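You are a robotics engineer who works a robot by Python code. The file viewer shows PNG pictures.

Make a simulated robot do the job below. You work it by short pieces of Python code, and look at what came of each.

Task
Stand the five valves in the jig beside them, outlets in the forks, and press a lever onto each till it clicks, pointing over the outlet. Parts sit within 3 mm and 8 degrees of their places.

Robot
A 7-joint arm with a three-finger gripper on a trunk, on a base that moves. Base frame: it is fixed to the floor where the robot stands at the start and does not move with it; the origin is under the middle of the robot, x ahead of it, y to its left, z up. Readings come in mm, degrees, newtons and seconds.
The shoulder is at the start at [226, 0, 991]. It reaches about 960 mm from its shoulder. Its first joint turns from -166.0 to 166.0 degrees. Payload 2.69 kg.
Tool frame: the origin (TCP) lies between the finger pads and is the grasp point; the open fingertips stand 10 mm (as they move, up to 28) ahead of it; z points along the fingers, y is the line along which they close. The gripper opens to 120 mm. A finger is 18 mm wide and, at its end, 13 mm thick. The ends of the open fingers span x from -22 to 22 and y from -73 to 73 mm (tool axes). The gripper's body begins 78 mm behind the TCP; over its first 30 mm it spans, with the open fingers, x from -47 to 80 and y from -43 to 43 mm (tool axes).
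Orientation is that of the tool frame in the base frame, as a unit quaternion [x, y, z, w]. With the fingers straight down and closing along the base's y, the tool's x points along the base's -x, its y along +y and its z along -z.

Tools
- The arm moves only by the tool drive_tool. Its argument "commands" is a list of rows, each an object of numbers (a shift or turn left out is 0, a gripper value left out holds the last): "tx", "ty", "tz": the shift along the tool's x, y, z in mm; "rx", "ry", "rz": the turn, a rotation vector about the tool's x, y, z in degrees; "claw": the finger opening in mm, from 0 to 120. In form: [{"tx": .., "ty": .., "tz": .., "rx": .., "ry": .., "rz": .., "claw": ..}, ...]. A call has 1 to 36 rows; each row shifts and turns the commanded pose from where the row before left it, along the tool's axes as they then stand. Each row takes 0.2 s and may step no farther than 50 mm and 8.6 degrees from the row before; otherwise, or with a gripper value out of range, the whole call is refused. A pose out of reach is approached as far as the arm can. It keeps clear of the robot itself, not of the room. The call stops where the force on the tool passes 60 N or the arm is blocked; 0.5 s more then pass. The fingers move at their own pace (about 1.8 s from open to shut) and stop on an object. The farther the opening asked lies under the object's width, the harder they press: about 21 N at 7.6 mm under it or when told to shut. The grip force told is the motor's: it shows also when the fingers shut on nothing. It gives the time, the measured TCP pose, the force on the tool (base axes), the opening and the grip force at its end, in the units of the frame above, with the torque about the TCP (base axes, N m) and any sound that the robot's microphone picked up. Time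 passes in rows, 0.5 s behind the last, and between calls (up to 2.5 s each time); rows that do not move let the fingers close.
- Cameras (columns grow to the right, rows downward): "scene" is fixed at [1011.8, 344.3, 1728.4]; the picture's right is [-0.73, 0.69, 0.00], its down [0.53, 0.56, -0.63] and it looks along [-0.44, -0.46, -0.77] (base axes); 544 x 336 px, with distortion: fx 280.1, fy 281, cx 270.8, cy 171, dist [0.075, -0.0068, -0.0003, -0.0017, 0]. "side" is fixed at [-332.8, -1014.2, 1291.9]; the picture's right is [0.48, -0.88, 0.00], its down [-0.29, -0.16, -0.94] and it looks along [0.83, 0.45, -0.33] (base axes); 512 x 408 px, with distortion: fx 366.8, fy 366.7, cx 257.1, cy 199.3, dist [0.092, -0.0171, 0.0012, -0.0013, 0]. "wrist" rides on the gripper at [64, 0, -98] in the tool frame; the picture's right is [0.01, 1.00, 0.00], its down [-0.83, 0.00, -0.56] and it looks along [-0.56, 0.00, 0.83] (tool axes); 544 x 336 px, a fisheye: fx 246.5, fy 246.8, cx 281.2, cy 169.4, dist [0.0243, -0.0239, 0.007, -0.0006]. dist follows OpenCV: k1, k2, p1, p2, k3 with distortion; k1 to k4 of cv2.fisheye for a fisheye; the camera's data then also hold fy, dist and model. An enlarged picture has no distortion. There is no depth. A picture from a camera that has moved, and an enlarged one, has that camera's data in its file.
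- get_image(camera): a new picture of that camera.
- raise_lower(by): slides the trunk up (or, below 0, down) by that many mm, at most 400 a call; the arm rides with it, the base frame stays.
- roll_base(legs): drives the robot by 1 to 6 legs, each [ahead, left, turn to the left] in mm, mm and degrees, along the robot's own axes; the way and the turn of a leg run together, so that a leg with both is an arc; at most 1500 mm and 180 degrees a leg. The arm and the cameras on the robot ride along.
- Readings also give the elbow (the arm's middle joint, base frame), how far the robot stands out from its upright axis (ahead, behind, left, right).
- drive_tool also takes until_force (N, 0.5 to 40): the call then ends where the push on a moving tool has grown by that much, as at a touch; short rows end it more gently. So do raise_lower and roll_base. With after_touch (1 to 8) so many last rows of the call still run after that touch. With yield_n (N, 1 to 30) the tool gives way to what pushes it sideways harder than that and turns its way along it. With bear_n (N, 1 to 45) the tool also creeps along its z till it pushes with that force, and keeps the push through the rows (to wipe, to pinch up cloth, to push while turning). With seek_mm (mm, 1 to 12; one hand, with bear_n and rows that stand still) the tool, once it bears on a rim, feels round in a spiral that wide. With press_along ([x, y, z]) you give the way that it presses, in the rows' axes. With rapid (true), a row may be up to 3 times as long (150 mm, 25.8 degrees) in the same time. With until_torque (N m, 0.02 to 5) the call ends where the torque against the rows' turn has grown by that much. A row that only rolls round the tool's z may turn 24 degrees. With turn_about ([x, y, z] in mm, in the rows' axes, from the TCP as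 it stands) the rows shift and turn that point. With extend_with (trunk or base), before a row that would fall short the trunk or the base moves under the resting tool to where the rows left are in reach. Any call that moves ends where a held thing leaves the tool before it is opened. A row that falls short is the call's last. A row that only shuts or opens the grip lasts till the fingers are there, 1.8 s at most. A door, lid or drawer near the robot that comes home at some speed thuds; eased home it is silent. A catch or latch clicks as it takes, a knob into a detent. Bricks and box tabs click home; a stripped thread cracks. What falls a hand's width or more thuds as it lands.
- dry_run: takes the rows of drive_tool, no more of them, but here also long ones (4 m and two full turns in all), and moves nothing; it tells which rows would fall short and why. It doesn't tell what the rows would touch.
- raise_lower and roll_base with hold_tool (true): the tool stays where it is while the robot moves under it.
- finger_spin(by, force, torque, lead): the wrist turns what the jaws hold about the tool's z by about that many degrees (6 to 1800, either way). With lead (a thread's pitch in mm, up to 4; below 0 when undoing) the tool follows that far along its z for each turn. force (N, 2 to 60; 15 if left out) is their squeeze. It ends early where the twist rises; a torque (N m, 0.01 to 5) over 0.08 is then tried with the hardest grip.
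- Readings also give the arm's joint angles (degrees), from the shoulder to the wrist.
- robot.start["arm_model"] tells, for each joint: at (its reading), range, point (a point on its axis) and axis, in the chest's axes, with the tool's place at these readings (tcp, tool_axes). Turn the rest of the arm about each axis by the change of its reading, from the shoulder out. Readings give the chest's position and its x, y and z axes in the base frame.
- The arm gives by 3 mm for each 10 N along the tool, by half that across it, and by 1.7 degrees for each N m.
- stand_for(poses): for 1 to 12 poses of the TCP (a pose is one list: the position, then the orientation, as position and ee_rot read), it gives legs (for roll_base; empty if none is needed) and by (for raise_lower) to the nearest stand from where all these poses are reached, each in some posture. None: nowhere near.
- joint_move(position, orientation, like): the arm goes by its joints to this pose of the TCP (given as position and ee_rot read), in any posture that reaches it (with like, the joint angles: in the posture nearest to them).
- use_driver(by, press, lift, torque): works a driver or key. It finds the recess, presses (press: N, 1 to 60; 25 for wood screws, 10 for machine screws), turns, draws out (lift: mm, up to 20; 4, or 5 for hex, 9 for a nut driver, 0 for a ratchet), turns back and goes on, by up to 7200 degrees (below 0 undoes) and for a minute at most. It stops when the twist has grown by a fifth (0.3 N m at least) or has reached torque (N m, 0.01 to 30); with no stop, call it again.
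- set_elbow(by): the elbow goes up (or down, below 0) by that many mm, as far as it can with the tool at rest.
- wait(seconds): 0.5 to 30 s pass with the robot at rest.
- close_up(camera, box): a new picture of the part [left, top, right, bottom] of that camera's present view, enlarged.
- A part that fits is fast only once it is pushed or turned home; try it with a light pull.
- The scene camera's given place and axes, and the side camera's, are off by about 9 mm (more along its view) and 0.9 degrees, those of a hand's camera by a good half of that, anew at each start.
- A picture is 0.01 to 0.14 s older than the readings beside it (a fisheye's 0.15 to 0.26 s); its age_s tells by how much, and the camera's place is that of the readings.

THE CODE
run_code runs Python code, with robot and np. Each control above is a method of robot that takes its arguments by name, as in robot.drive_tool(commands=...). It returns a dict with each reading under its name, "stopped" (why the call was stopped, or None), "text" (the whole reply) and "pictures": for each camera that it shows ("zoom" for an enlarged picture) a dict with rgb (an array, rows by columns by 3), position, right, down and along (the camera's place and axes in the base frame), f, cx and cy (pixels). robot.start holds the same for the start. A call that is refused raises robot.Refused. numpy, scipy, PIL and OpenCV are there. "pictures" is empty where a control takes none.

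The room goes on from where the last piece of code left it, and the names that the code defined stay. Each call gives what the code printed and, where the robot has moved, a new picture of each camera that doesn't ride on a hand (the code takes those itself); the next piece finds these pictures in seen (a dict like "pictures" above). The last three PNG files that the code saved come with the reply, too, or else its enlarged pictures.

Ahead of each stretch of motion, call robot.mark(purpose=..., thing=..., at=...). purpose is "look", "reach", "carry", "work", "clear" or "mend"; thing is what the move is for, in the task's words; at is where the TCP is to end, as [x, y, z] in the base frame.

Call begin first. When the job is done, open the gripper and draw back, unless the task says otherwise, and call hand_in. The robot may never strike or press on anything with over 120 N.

Request:
begin()

```text
The code runs in /workdir/runs/start0.
time_s: 0.0
position: [313.3, -280.8, 1096.4]
ee_rot: [0.002, 1.0, 0.0, 0.0]
ft_force: [0.5, -0.4, -0.8]
ft_torque: [-0.01, 0.0, -0.02]
finger_gap: 120.0
grip_force: 0.1
joint angles: [2.3, 117.3, 47.1, 114.3, 44.3, 111.3, 43.5]
elbow: [539.2, -39.1, 1177.0]
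trunk travel left (down, up): [-568.0, 45.0]
robot x, y, heading: [-1.0, -2.6, -0.1]
stands out: [611.0, 306.0, 306.0, 362.0]
chest position: [125.5, 0.3, 990.5]
chest axes: [[1.0, 0.0, 0.0], [0.0, 1.0, 0.0], [0.0, 0.0, 1.0]]
at 0 s; pictures: scene, side
```

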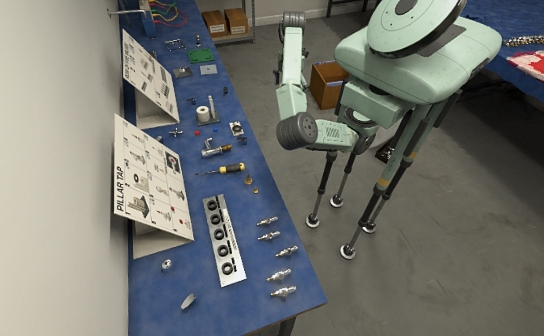

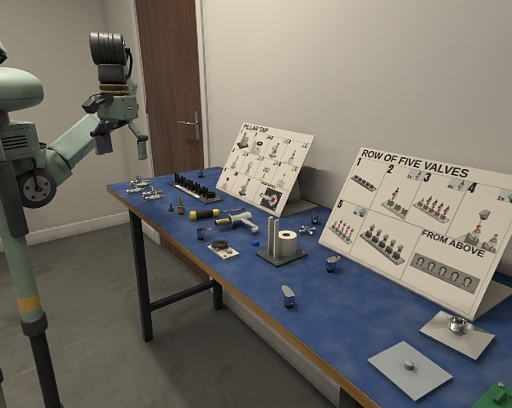

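```python
print(robot.start.keys()); print(robot.start['arm_model'])
from PIL import Image
def sv(p,name):
    Image.fromarray(p['rgb']).save(name)
r=robot.close_up(camera='side',box=[315,140,512,320]); print(r['text']); p=r['pictures']['zoom']; print({k:(v if k!='rgb' else v.shape) for k,v in p.items()}); sv(p,'a.png')
r=robot.close_up(camera='scene',box=[150,180,330,320]); sv(r['pictures']['zoom'],'b.png')
r=robot.close_up(camera='side',box=[110,150,250,240]); sv(r['pictures']['zoom'],'c.png')
```

```text
dict_keys(['stopped', 'text', 'time_s', 'position', 'ee_rot', 'ft_force', 'ft_torque', 'finger_gap', 'grip_force', 'joint angles', 'elbow', 'trunk travel left (down, up)', 'robot x, y, heading', 'stands out', 'chest position', 'chest axes', 'pictures', 'arm_model'])
{'at': [2.26, 117.28, 47.06, 114.32, 44.27, 111.26, 43.51], 'range': [[-164.0, 164.0], [-66.0, 124.0], [-147.0, 147.0], [2.0, 147.0], [-164.0, 164.0], [-115.0, 115.0], [-172.0, 172.0]], 'point': [[100.0, 0.0, 100.0], [100.0, 0.0, 0.0], [195.9, -3.8, 49.5], [407.7, -38.0, 186.4], [353.4, -123.4, 251.7], [187.8, -280.3, 340.6], [187.8, -280.3, 270.6]], 'axis': [[0.0, 0.0, -1.0], [-0.0394, -0.9992, 0.0], [0.8881, -0.035, 0.4584], [0.3084, -0.694, -0.6506], [-0.6764, -0.6409, 0.363], [0.6877, -0.7259, -0.0003], [-0.0005, -0.0001, -1.0]], 'slides': [False, False, False, False, False, False, False], 'tcp': [187.7, -280.3, 105.2], 'tool_axes': [[-1.0, 0.001, 0.0005], [0.001, 1.0, -0.0001], [-0.0005, -0.0001, -1.0]]}
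2.30 times; it has an f, cx and cy of its own
{'position': array([ -332.8, -1014.2,  1291.9]), 'right': array([ 0.4804, -0.877 ,  0.    ]), 'down': array([-0.2871, -0.1573, -0.9449]), 'along': array([ 0.8287,  0.454 , -0.3273]), 'f': 842.4, 'cx': -76.9, 'cy': 135.7, 'age_s': 0.128, 'rgb': (410, 512, 3)}
at 0 s; pictures: a.png, b.png, c.png
```

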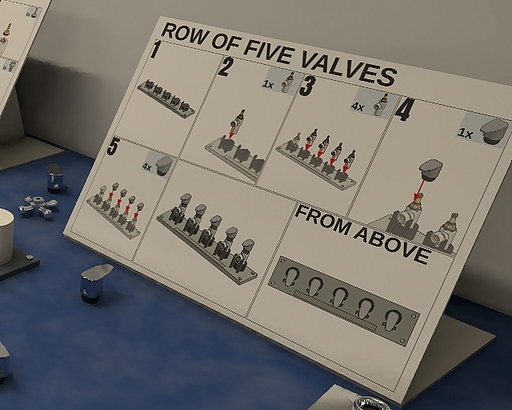

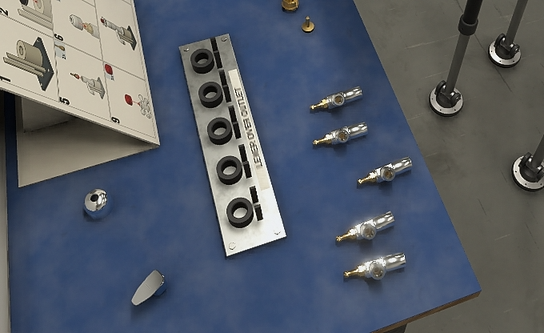

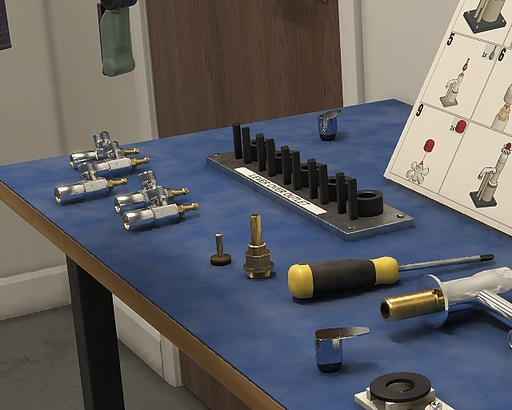

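```python
def cu(cam,box,name=None,up=2):
    r=robot.close_up(camera=cam,box=box); p=r['pictures']['zoom']
    if name:
        im=Image.fromarray(p['rgb']); im=im.resize((im.width*up,im.height*up),Image.LANCZOS); im.save(name)
    return p
cu('side',[380,160,460,224],'a.png')
cu('side',[445,180,512,250],'b.png')
cu('side',[355,215,435,279],'c.png')
```

```text
at 0 s; pictures: a.png, b.png, c.png
```

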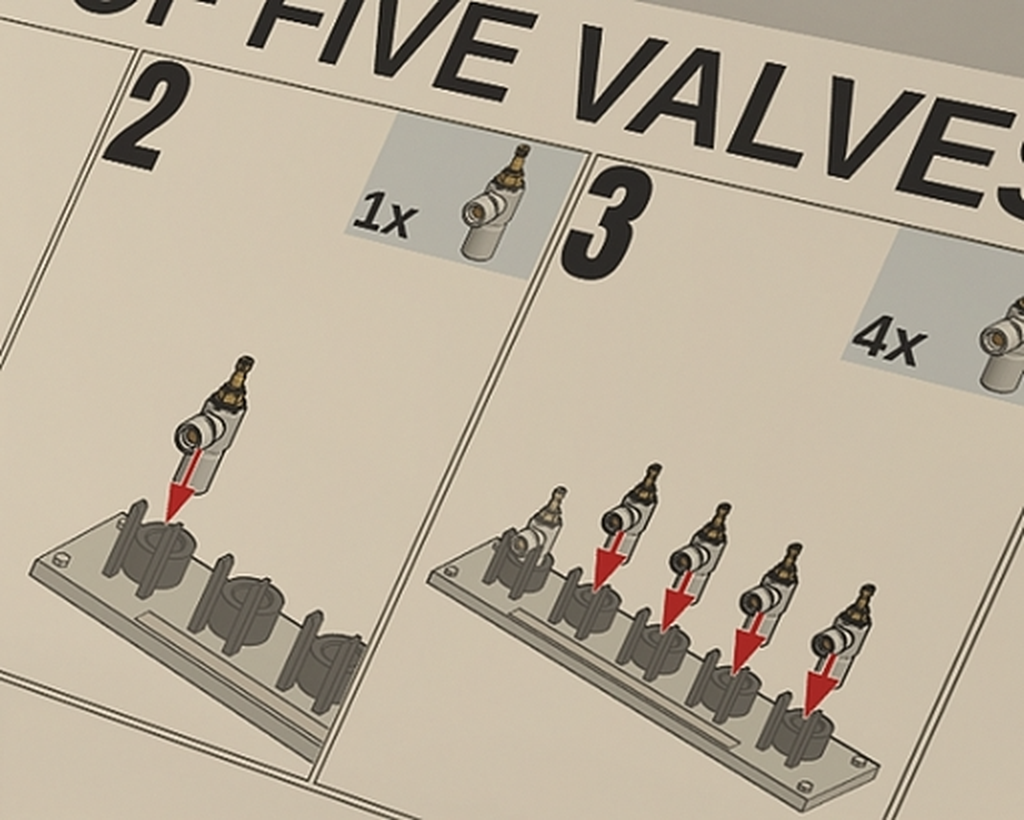

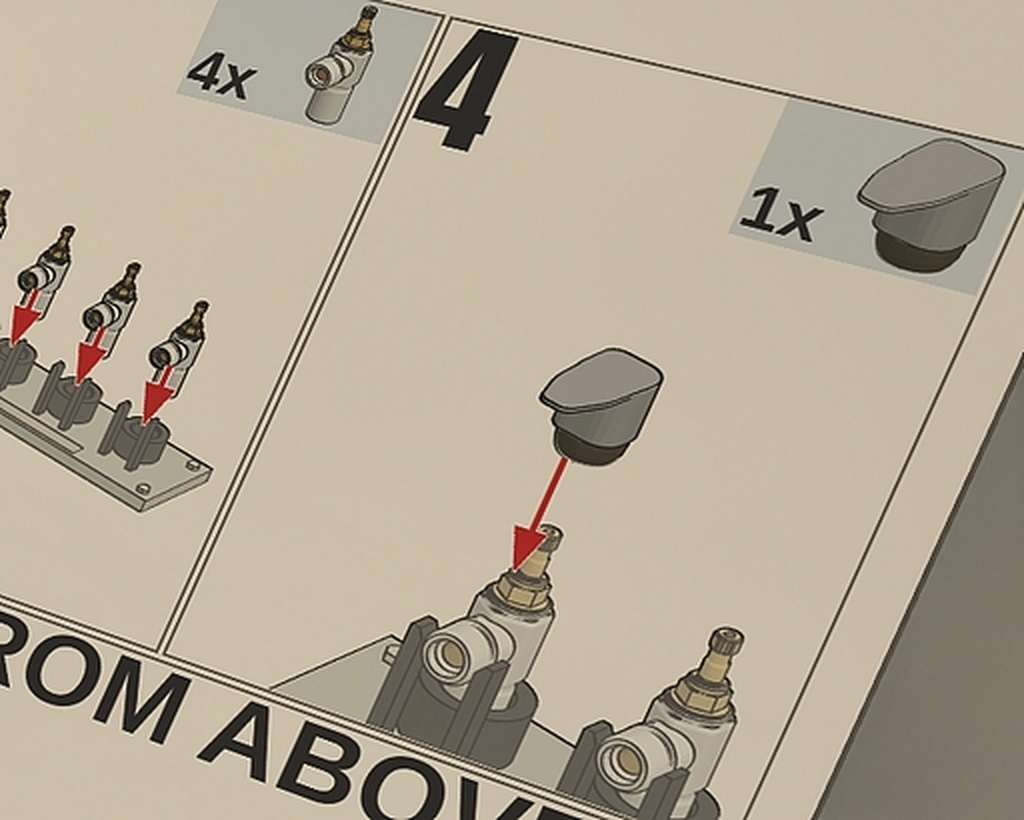

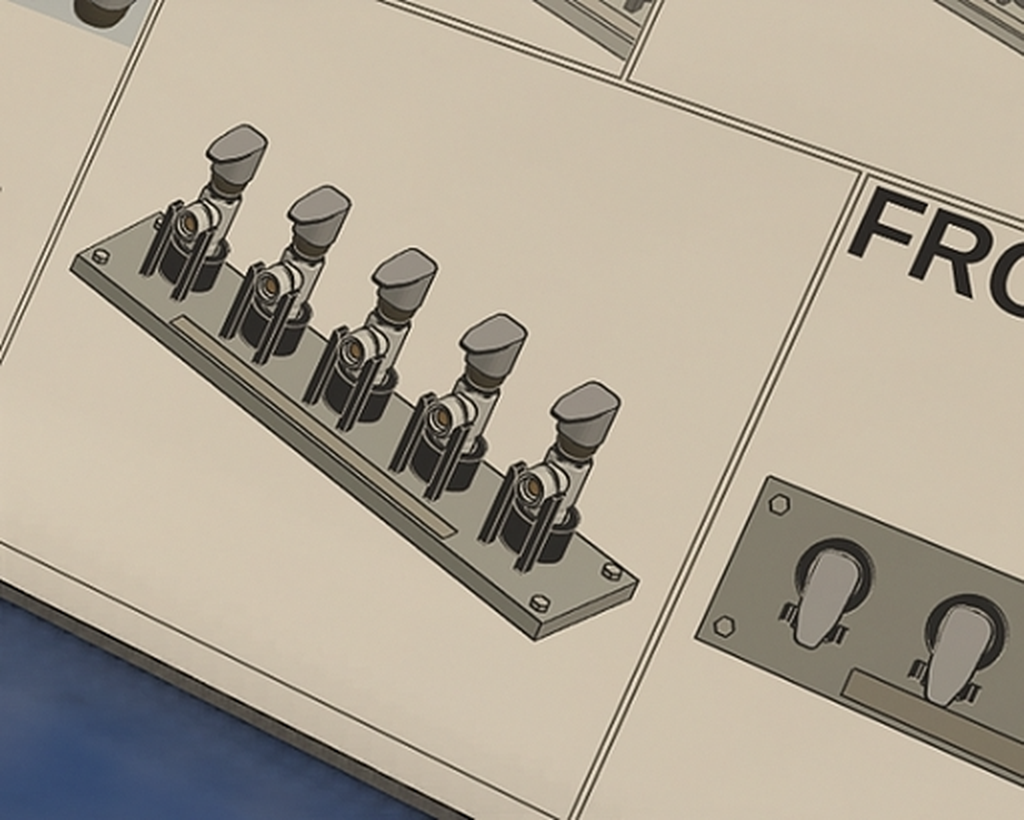

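```python
pA=cu('scene',[225,208,325,270],'a.png')
pB=cu('scene',[225,250,325,312],'b.png')
pC=cu('scene',[140,250,240,312],'c.png')
```

```text
at 0 s; pictures: a.png, b.png, c.png
```

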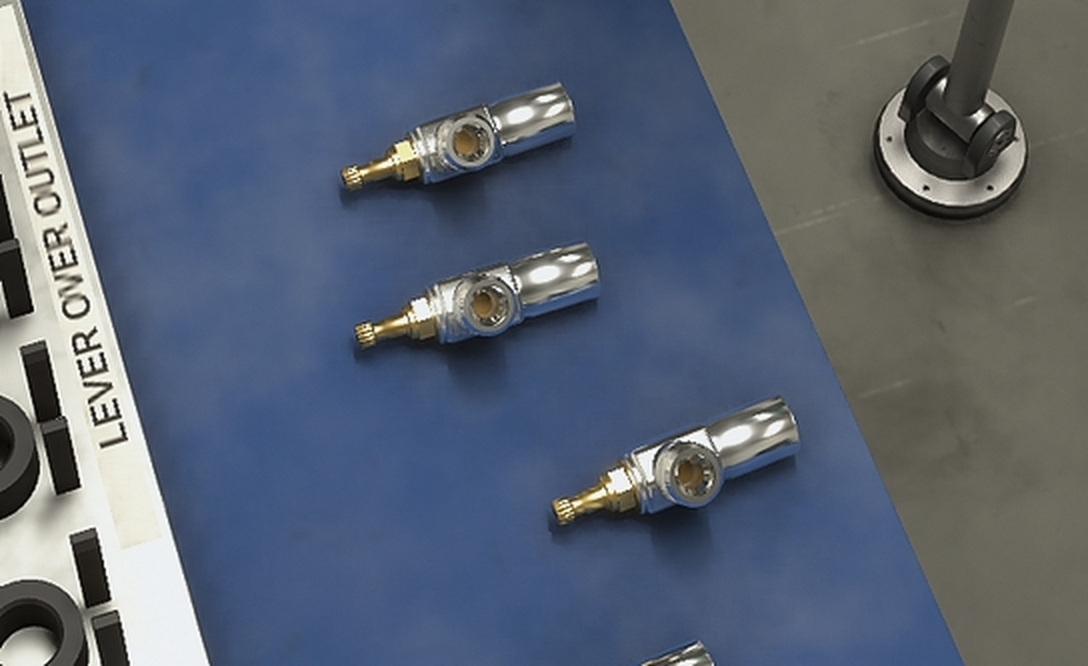

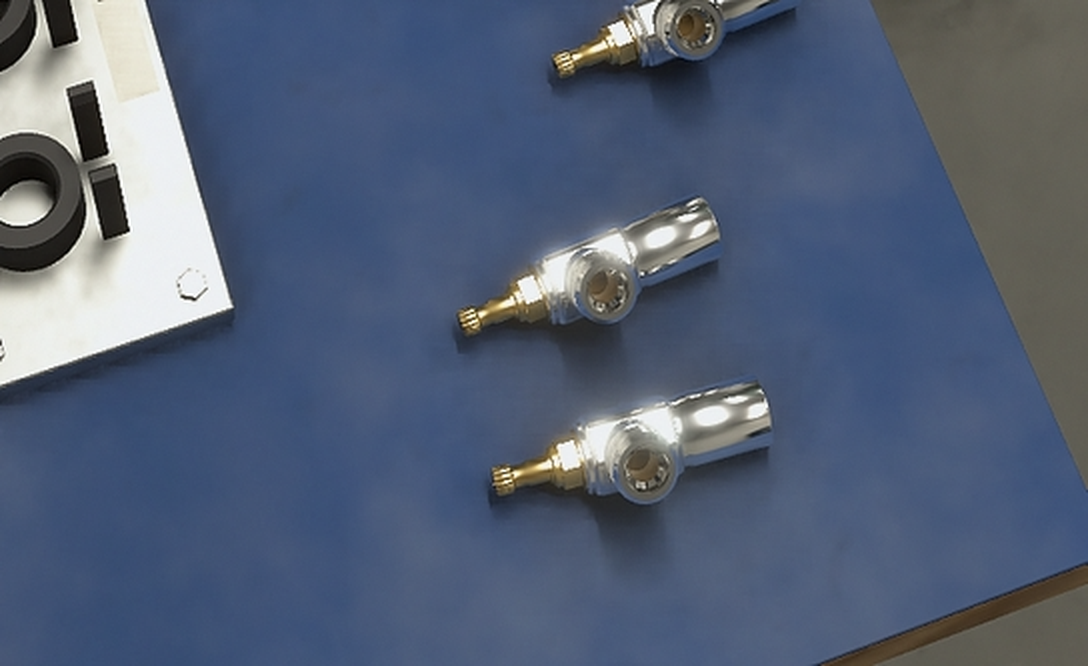

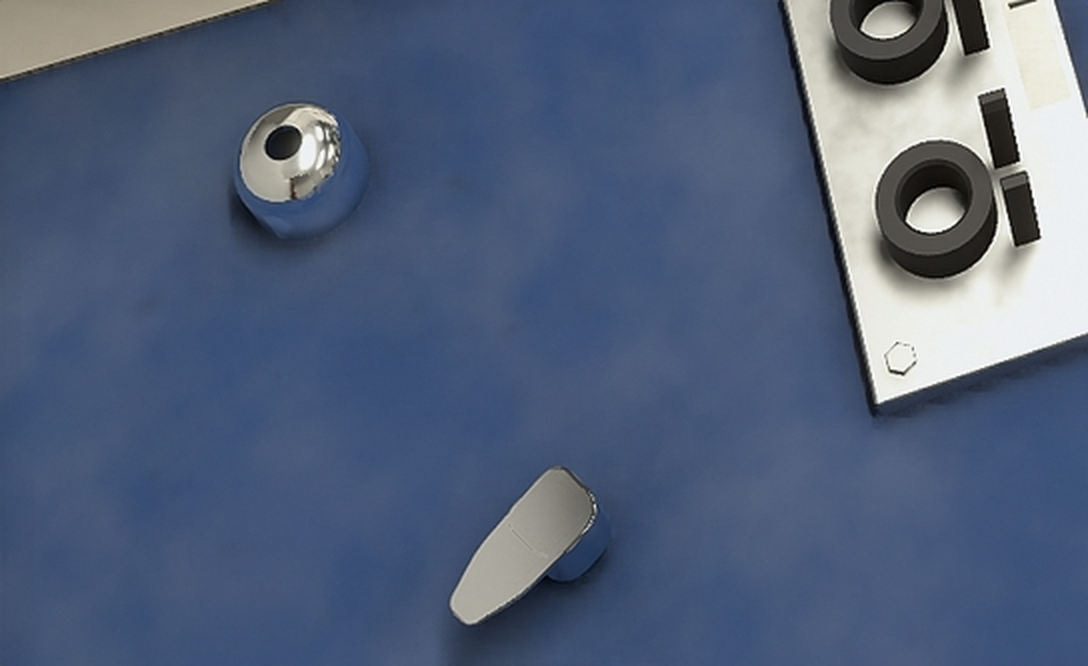

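```python
pD=cu('scene',[150,110,290,196],'a.png')
pE=cu('scene',[150,60,270,134],'b.png')
pF=cu('side',[180,190,360,334],'c.png')
```

```text
at 0 s; pictures: a.png, b.png, c.png
```

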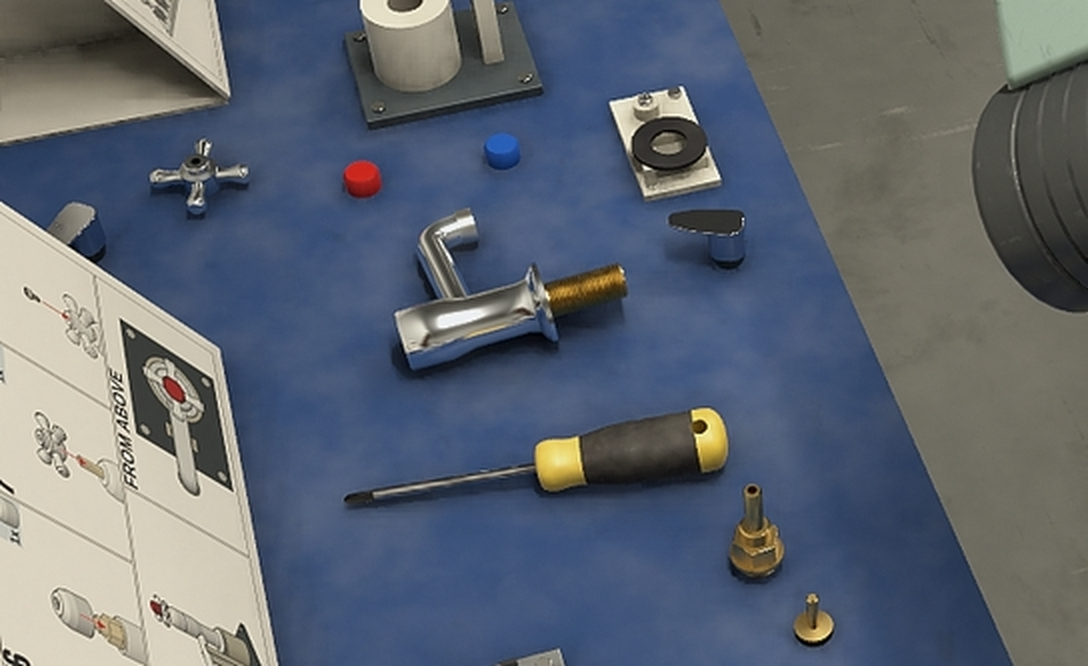

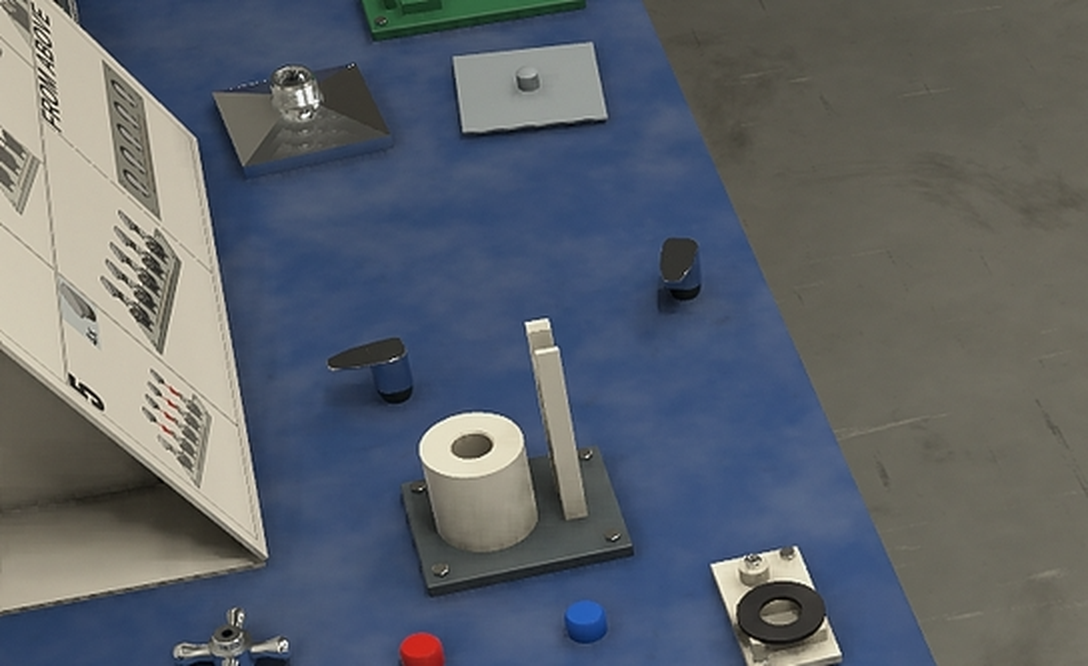

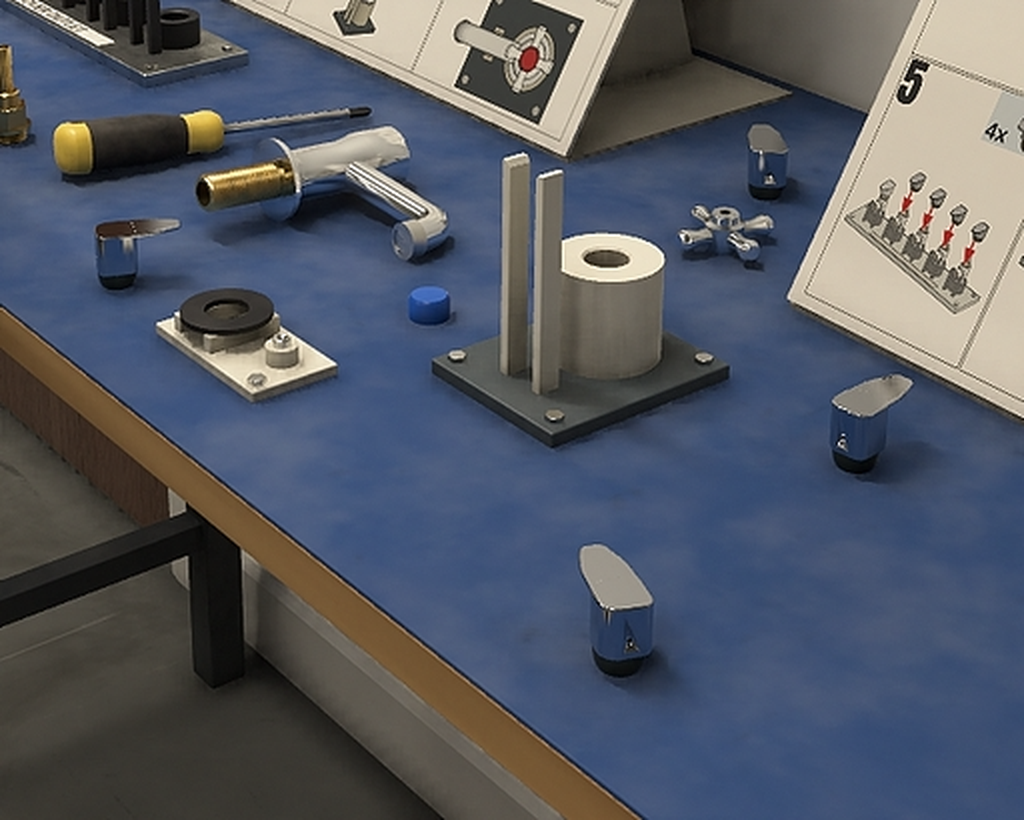

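```python
import cv2
from scipy.spatial.transform import Rotation as Rot
from scipy.optimize import least_squares
np.set_printoptions(precision=2,suppress=True,linewidth=160)
def ray(p,u,v,up=1):
    u=(u+0.5)/up-0.5; v=(v+0.5)/up-0.5
    fx=p['f']; fy=p.get('fy',fx)
    if 'dist' in p and p['dist'] is not None:
        K=np.array([[fx,0,p['cx']],[0,fy,p['cy']],[0,0,1.]])
        if len(p['dist'])==4: x,y=cv2.fisheye.undistortPoints(np.array([[[u,v]]],float),K,np.array(p['dist'],float))[0,0]
        else: x,y=cv2.undistortPoints(np.array([[[u,v]]],float),K,np.array(p['dist'],float))[0,0]
    else: x=(u-p['cx'])/fx; y=(v-p['cy'])/fy
    d=x*np.array(p['right'])+y*np.array(p['down'])+np.array(p['along'])
    return np.array(p['position'],float),d/np.linalg.norm(d)
def tri(rays):
    A=np.zeros((3,3));b=np.zeros(3)
    for o,d in rays:
        M=np.eye(3)-np.outer(d,d);A+=M;b+=M@o
    X=np.linalg.solve(A,b)
    return X,[round(float(np.linalg.norm(np.cross(X-o,d))),1) for o,d in rays]
def onz(r,z):
    o,d=r; return o+d*(z-o[2])/d[2]
print('blue',tri([ray(pD,502,146,2),ray(pF,429,296,2)]))
print('white cyl',tri([ray(pE,472,445,2),ray(pF,606,258,2)]))
print('cross',tri([ray(pD,198,162,2),ray(pF,727,211,2)]))
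print('washer',tri([ray(pD,669,142,2),ray(pF,227,308,2)]))
print('L2 tip',tri([ray(pD,669,220,2),ray(pF,180,223,2)]))
print('L4 tip',tri([ray(pE,329,362,2),ray(pF,908,378,2)]))
print('board corner',tri([ray(pE,268,559,2),ray(pF,790,301,2)]))
r=robot.get_image(camera='wrist'); p=r['pictures']['wrist']; print({k:(v if k!='rgb' else v.shape) for k,v in p.items()})
W0=p
Image.fromarray(p['rgb']).resize((1088,672),Image.LANCZOS).save('a.png')
pG=cu('side',[160,160,230,216],'b.png')
pH=cu('side',[110,160,180,216],'c.png')
```

```text
blue (array([ 517.34, -549.93,  830.51]), [7.1, 7.1])
white cyl (array([ 508.93, -650.14,  877.43]), [6.6, 6.6])
cross (array([ 665.09, -651.01,  842.6 ]), [5.6, 5.6])
washer (array([ 444.58, -477.18,  837.3 ]), [7.7, 7.7])
L2 tip (array([ 494.55, -413.81,  850.27]), [7.5, 7.5])
L4 tip (array([ 510.08, -797.77,  850.45]), [5.8, 5.8])
board corner (array([ 612.1 , -707.52,  824.62]), [6.2, 6.2])
{'position': array([ 249.7, -280.3, 1194.1]), 'right': array([-0.,  1.,  0.]), 'down': array([0.83, 0.  , 0.56]), 'along': array([ 0.56,  0.  , -0.83]), 'f': 246.5, 'cx': 281.2, 'cy': 169.4, 'fy': 246.8, 'dist': array([ 0.02, -0.02,  0.01, -0.  ]), 'model': 'fisheye', 'age_s': 0.21, 'rgb': (336, 544, 3)}
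at 0 s; pictures: a.png, b.png, c.png
```

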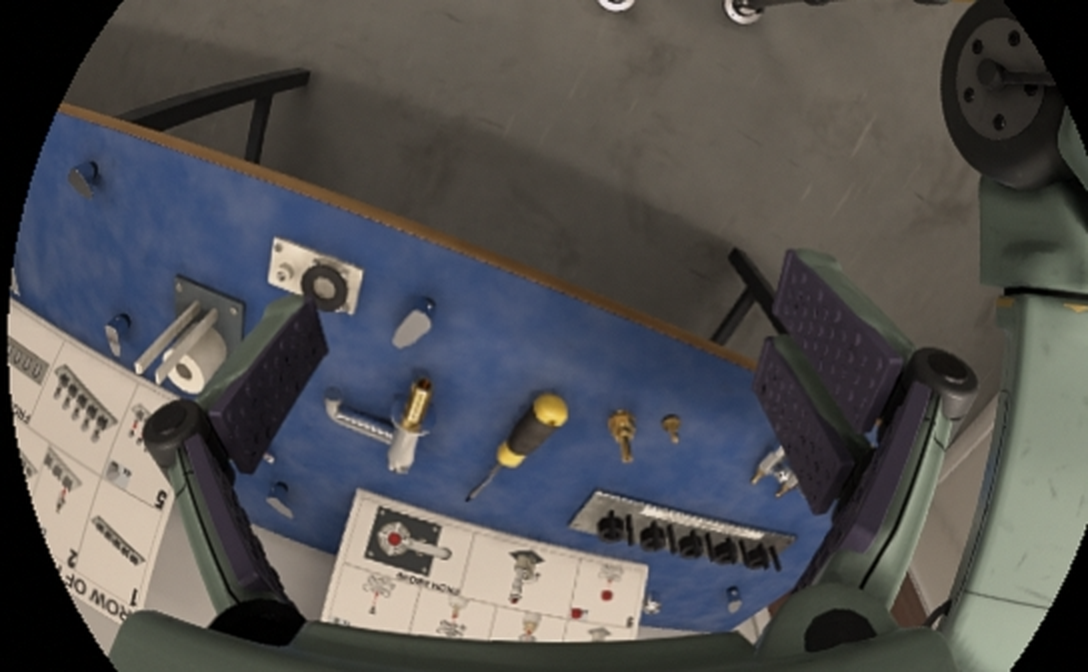

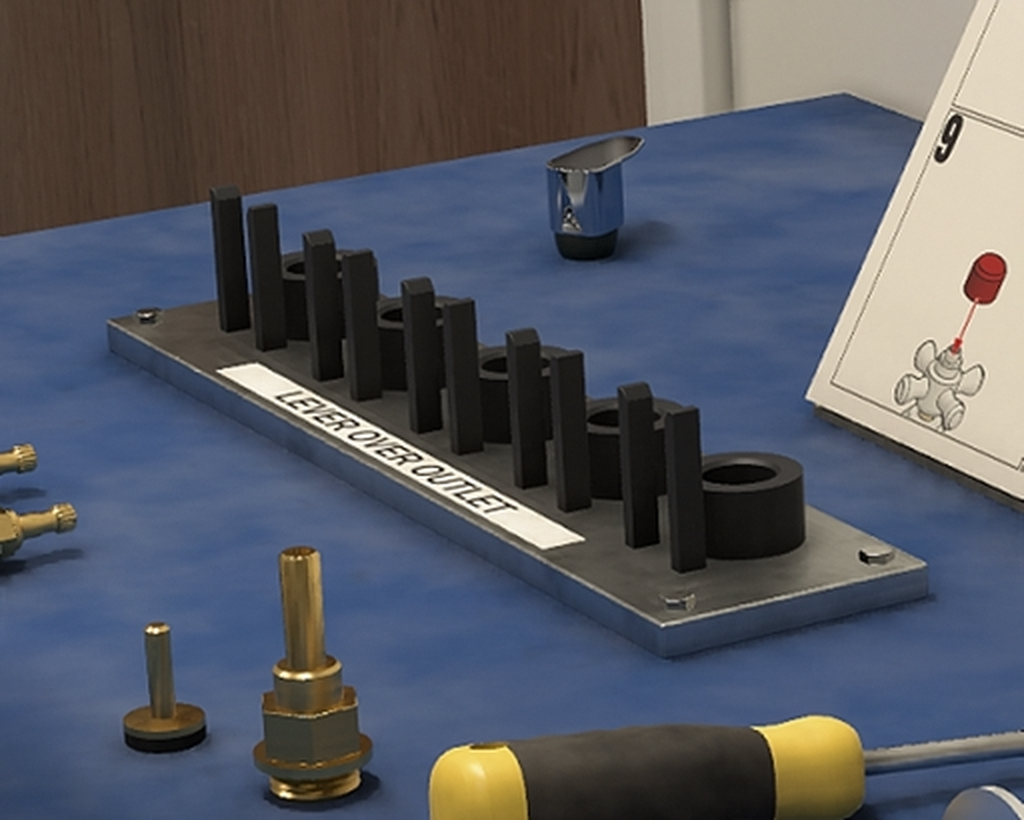

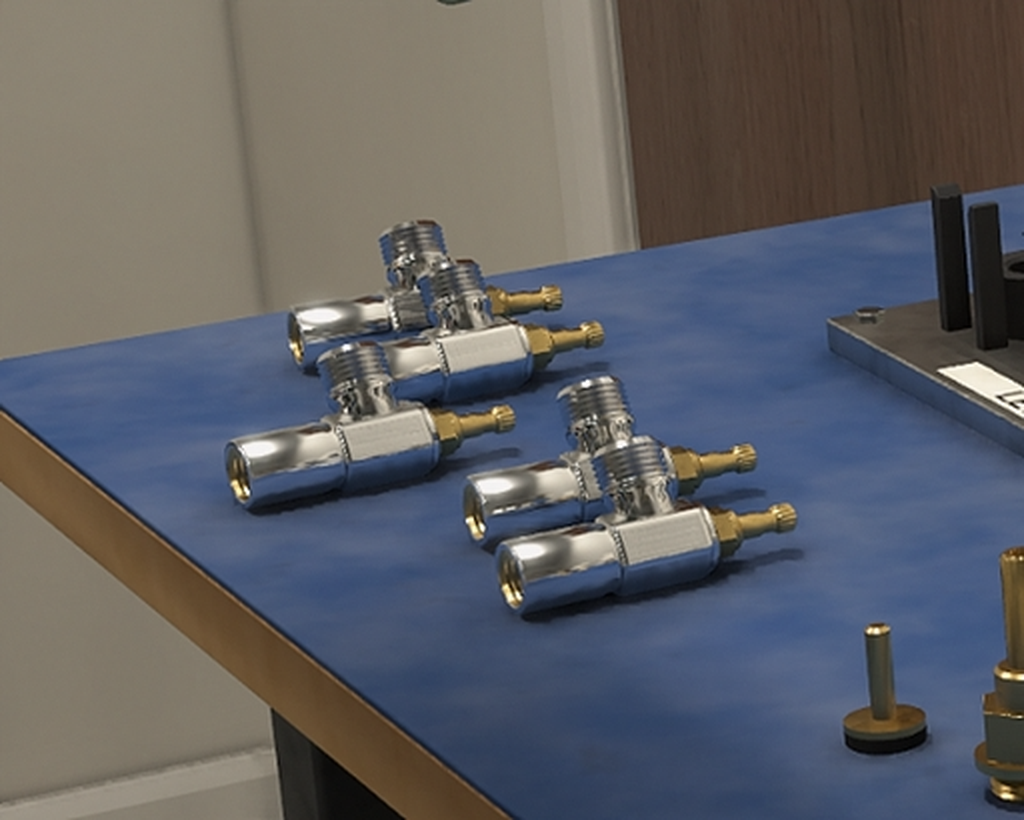

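```python
pI=cu('scene',[175,188,270,247],'a.png')
pJ=cu('scene',[180,235,275,294],'b.png')
pK=cu('wrist',[275,195,415,300],'c.png'); print({k:(v if k!='rgb' else v.shape) for k,v in pK.items()})
print(W0['right'].tolist(),W0['down'].tolist(),W0['along'].tolist(),W0['dist'].tolist())
```

```text
{'position': array([ 249.7, -280.3, 1194.1]), 'right': array([-0.,  1.,  0.]), 'down': array([0.83, 0.  , 0.56]), 'along': array([ 0.56,  0.  , -0.83]), 'f': 778.7, 'cx': 21.5, 'cy': -23.3, 'age_s': 0.21, 'rgb': (544, 544, 3)}
[-0.0039, 1.0, 0.0005] [0.8317, 0.003, 0.5551] [0.5551, 0.0026, -0.8317] [0.0243, -0.0239, 0.007, -0.0006]
at 0 s; pictures: a.png, b.png, c.png
```

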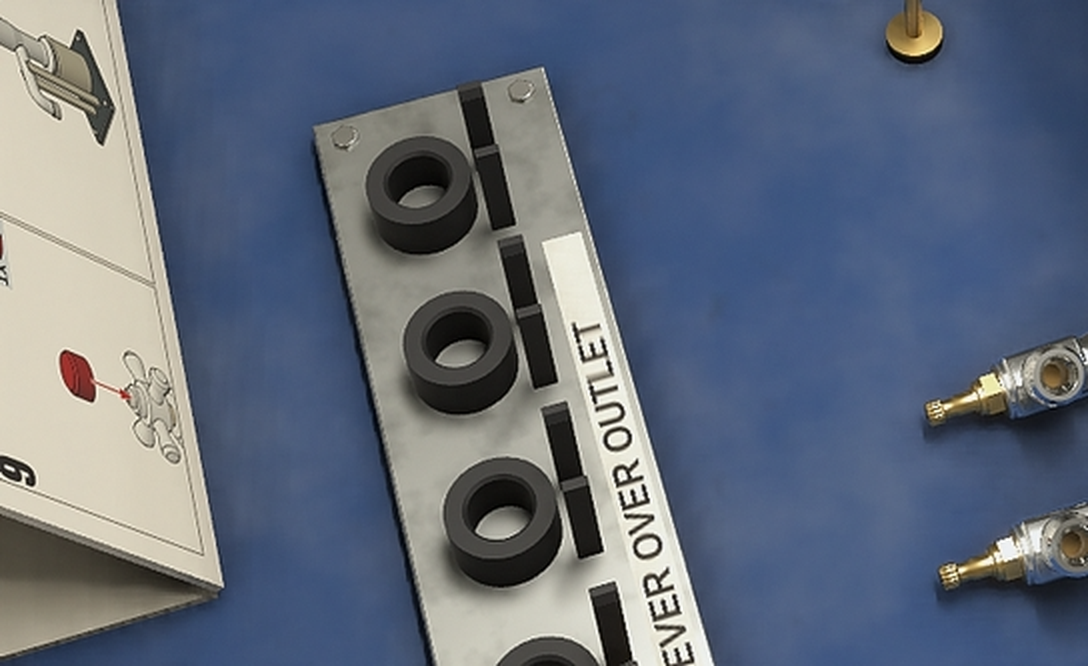

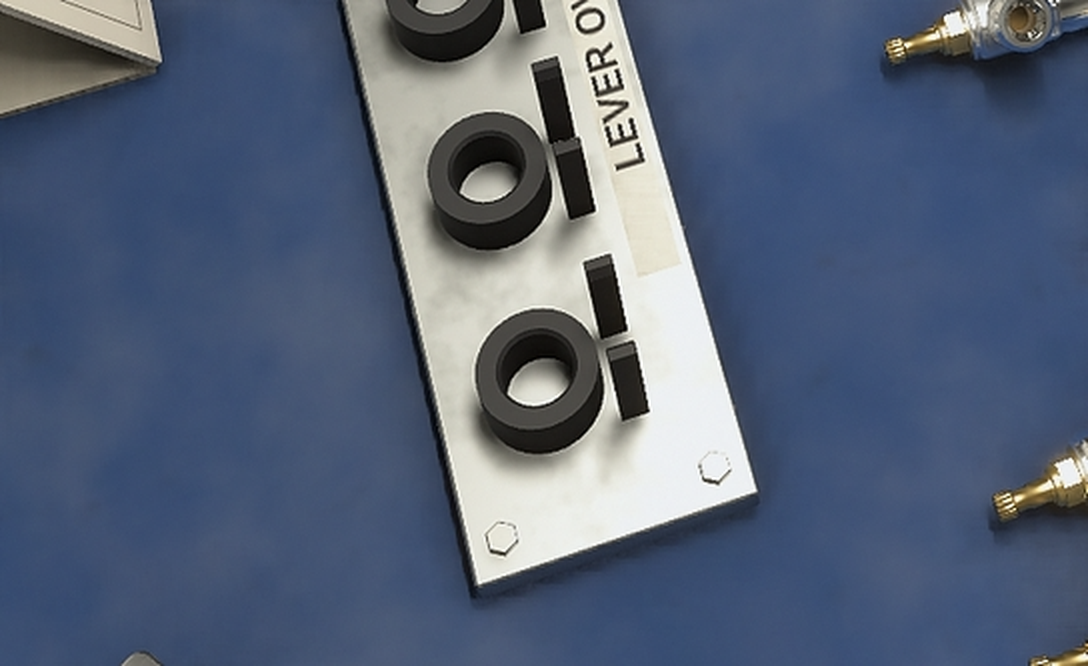

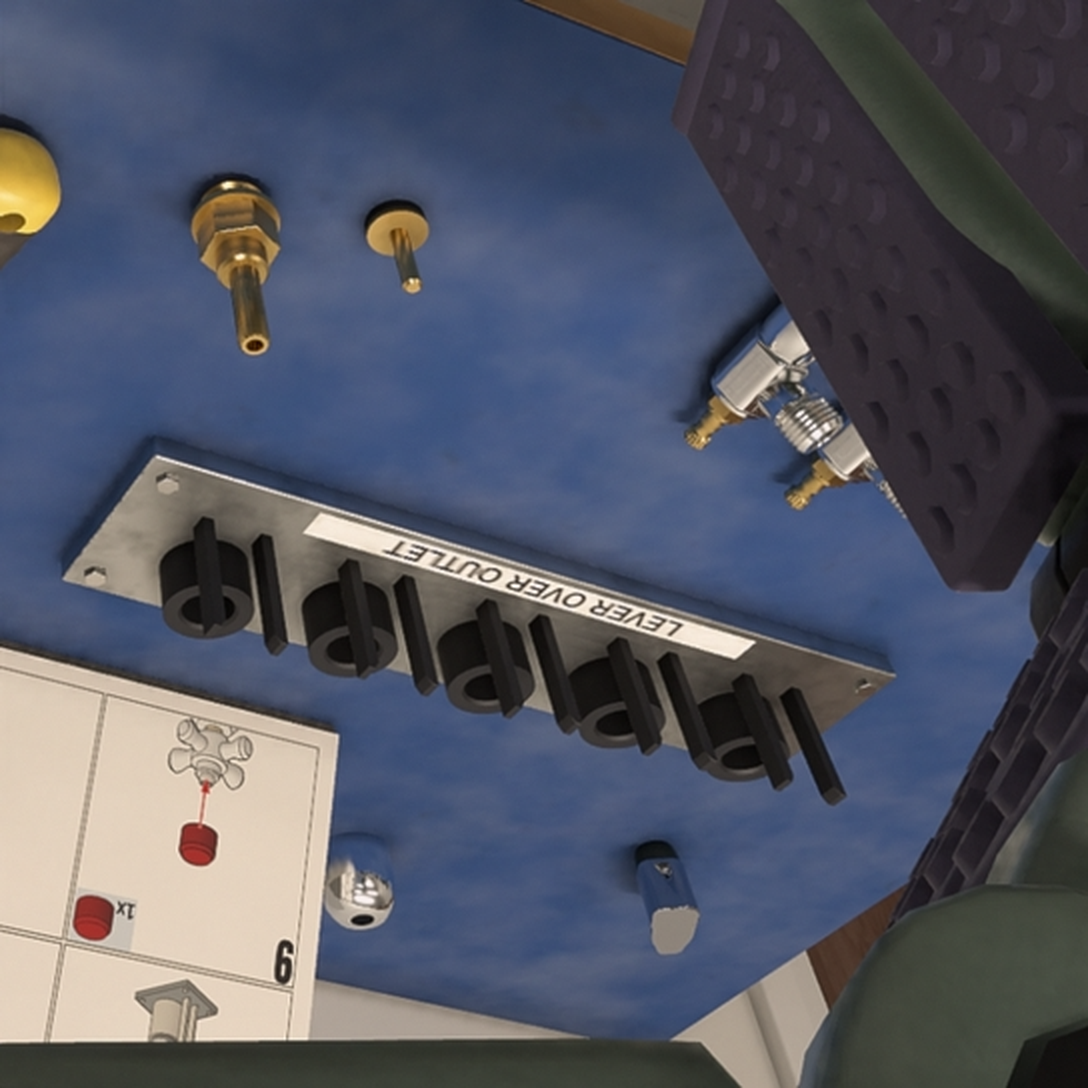

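```python
pL=cu('wrist',[110,100,250,240],'a.png')
pM=cu('wrist',[20,60,140,210],'b.png')
pN=cu('side',[60,20,200,180],'c.png')
```

```text
at 0 s; pictures: a.png, b.png, c.png
```

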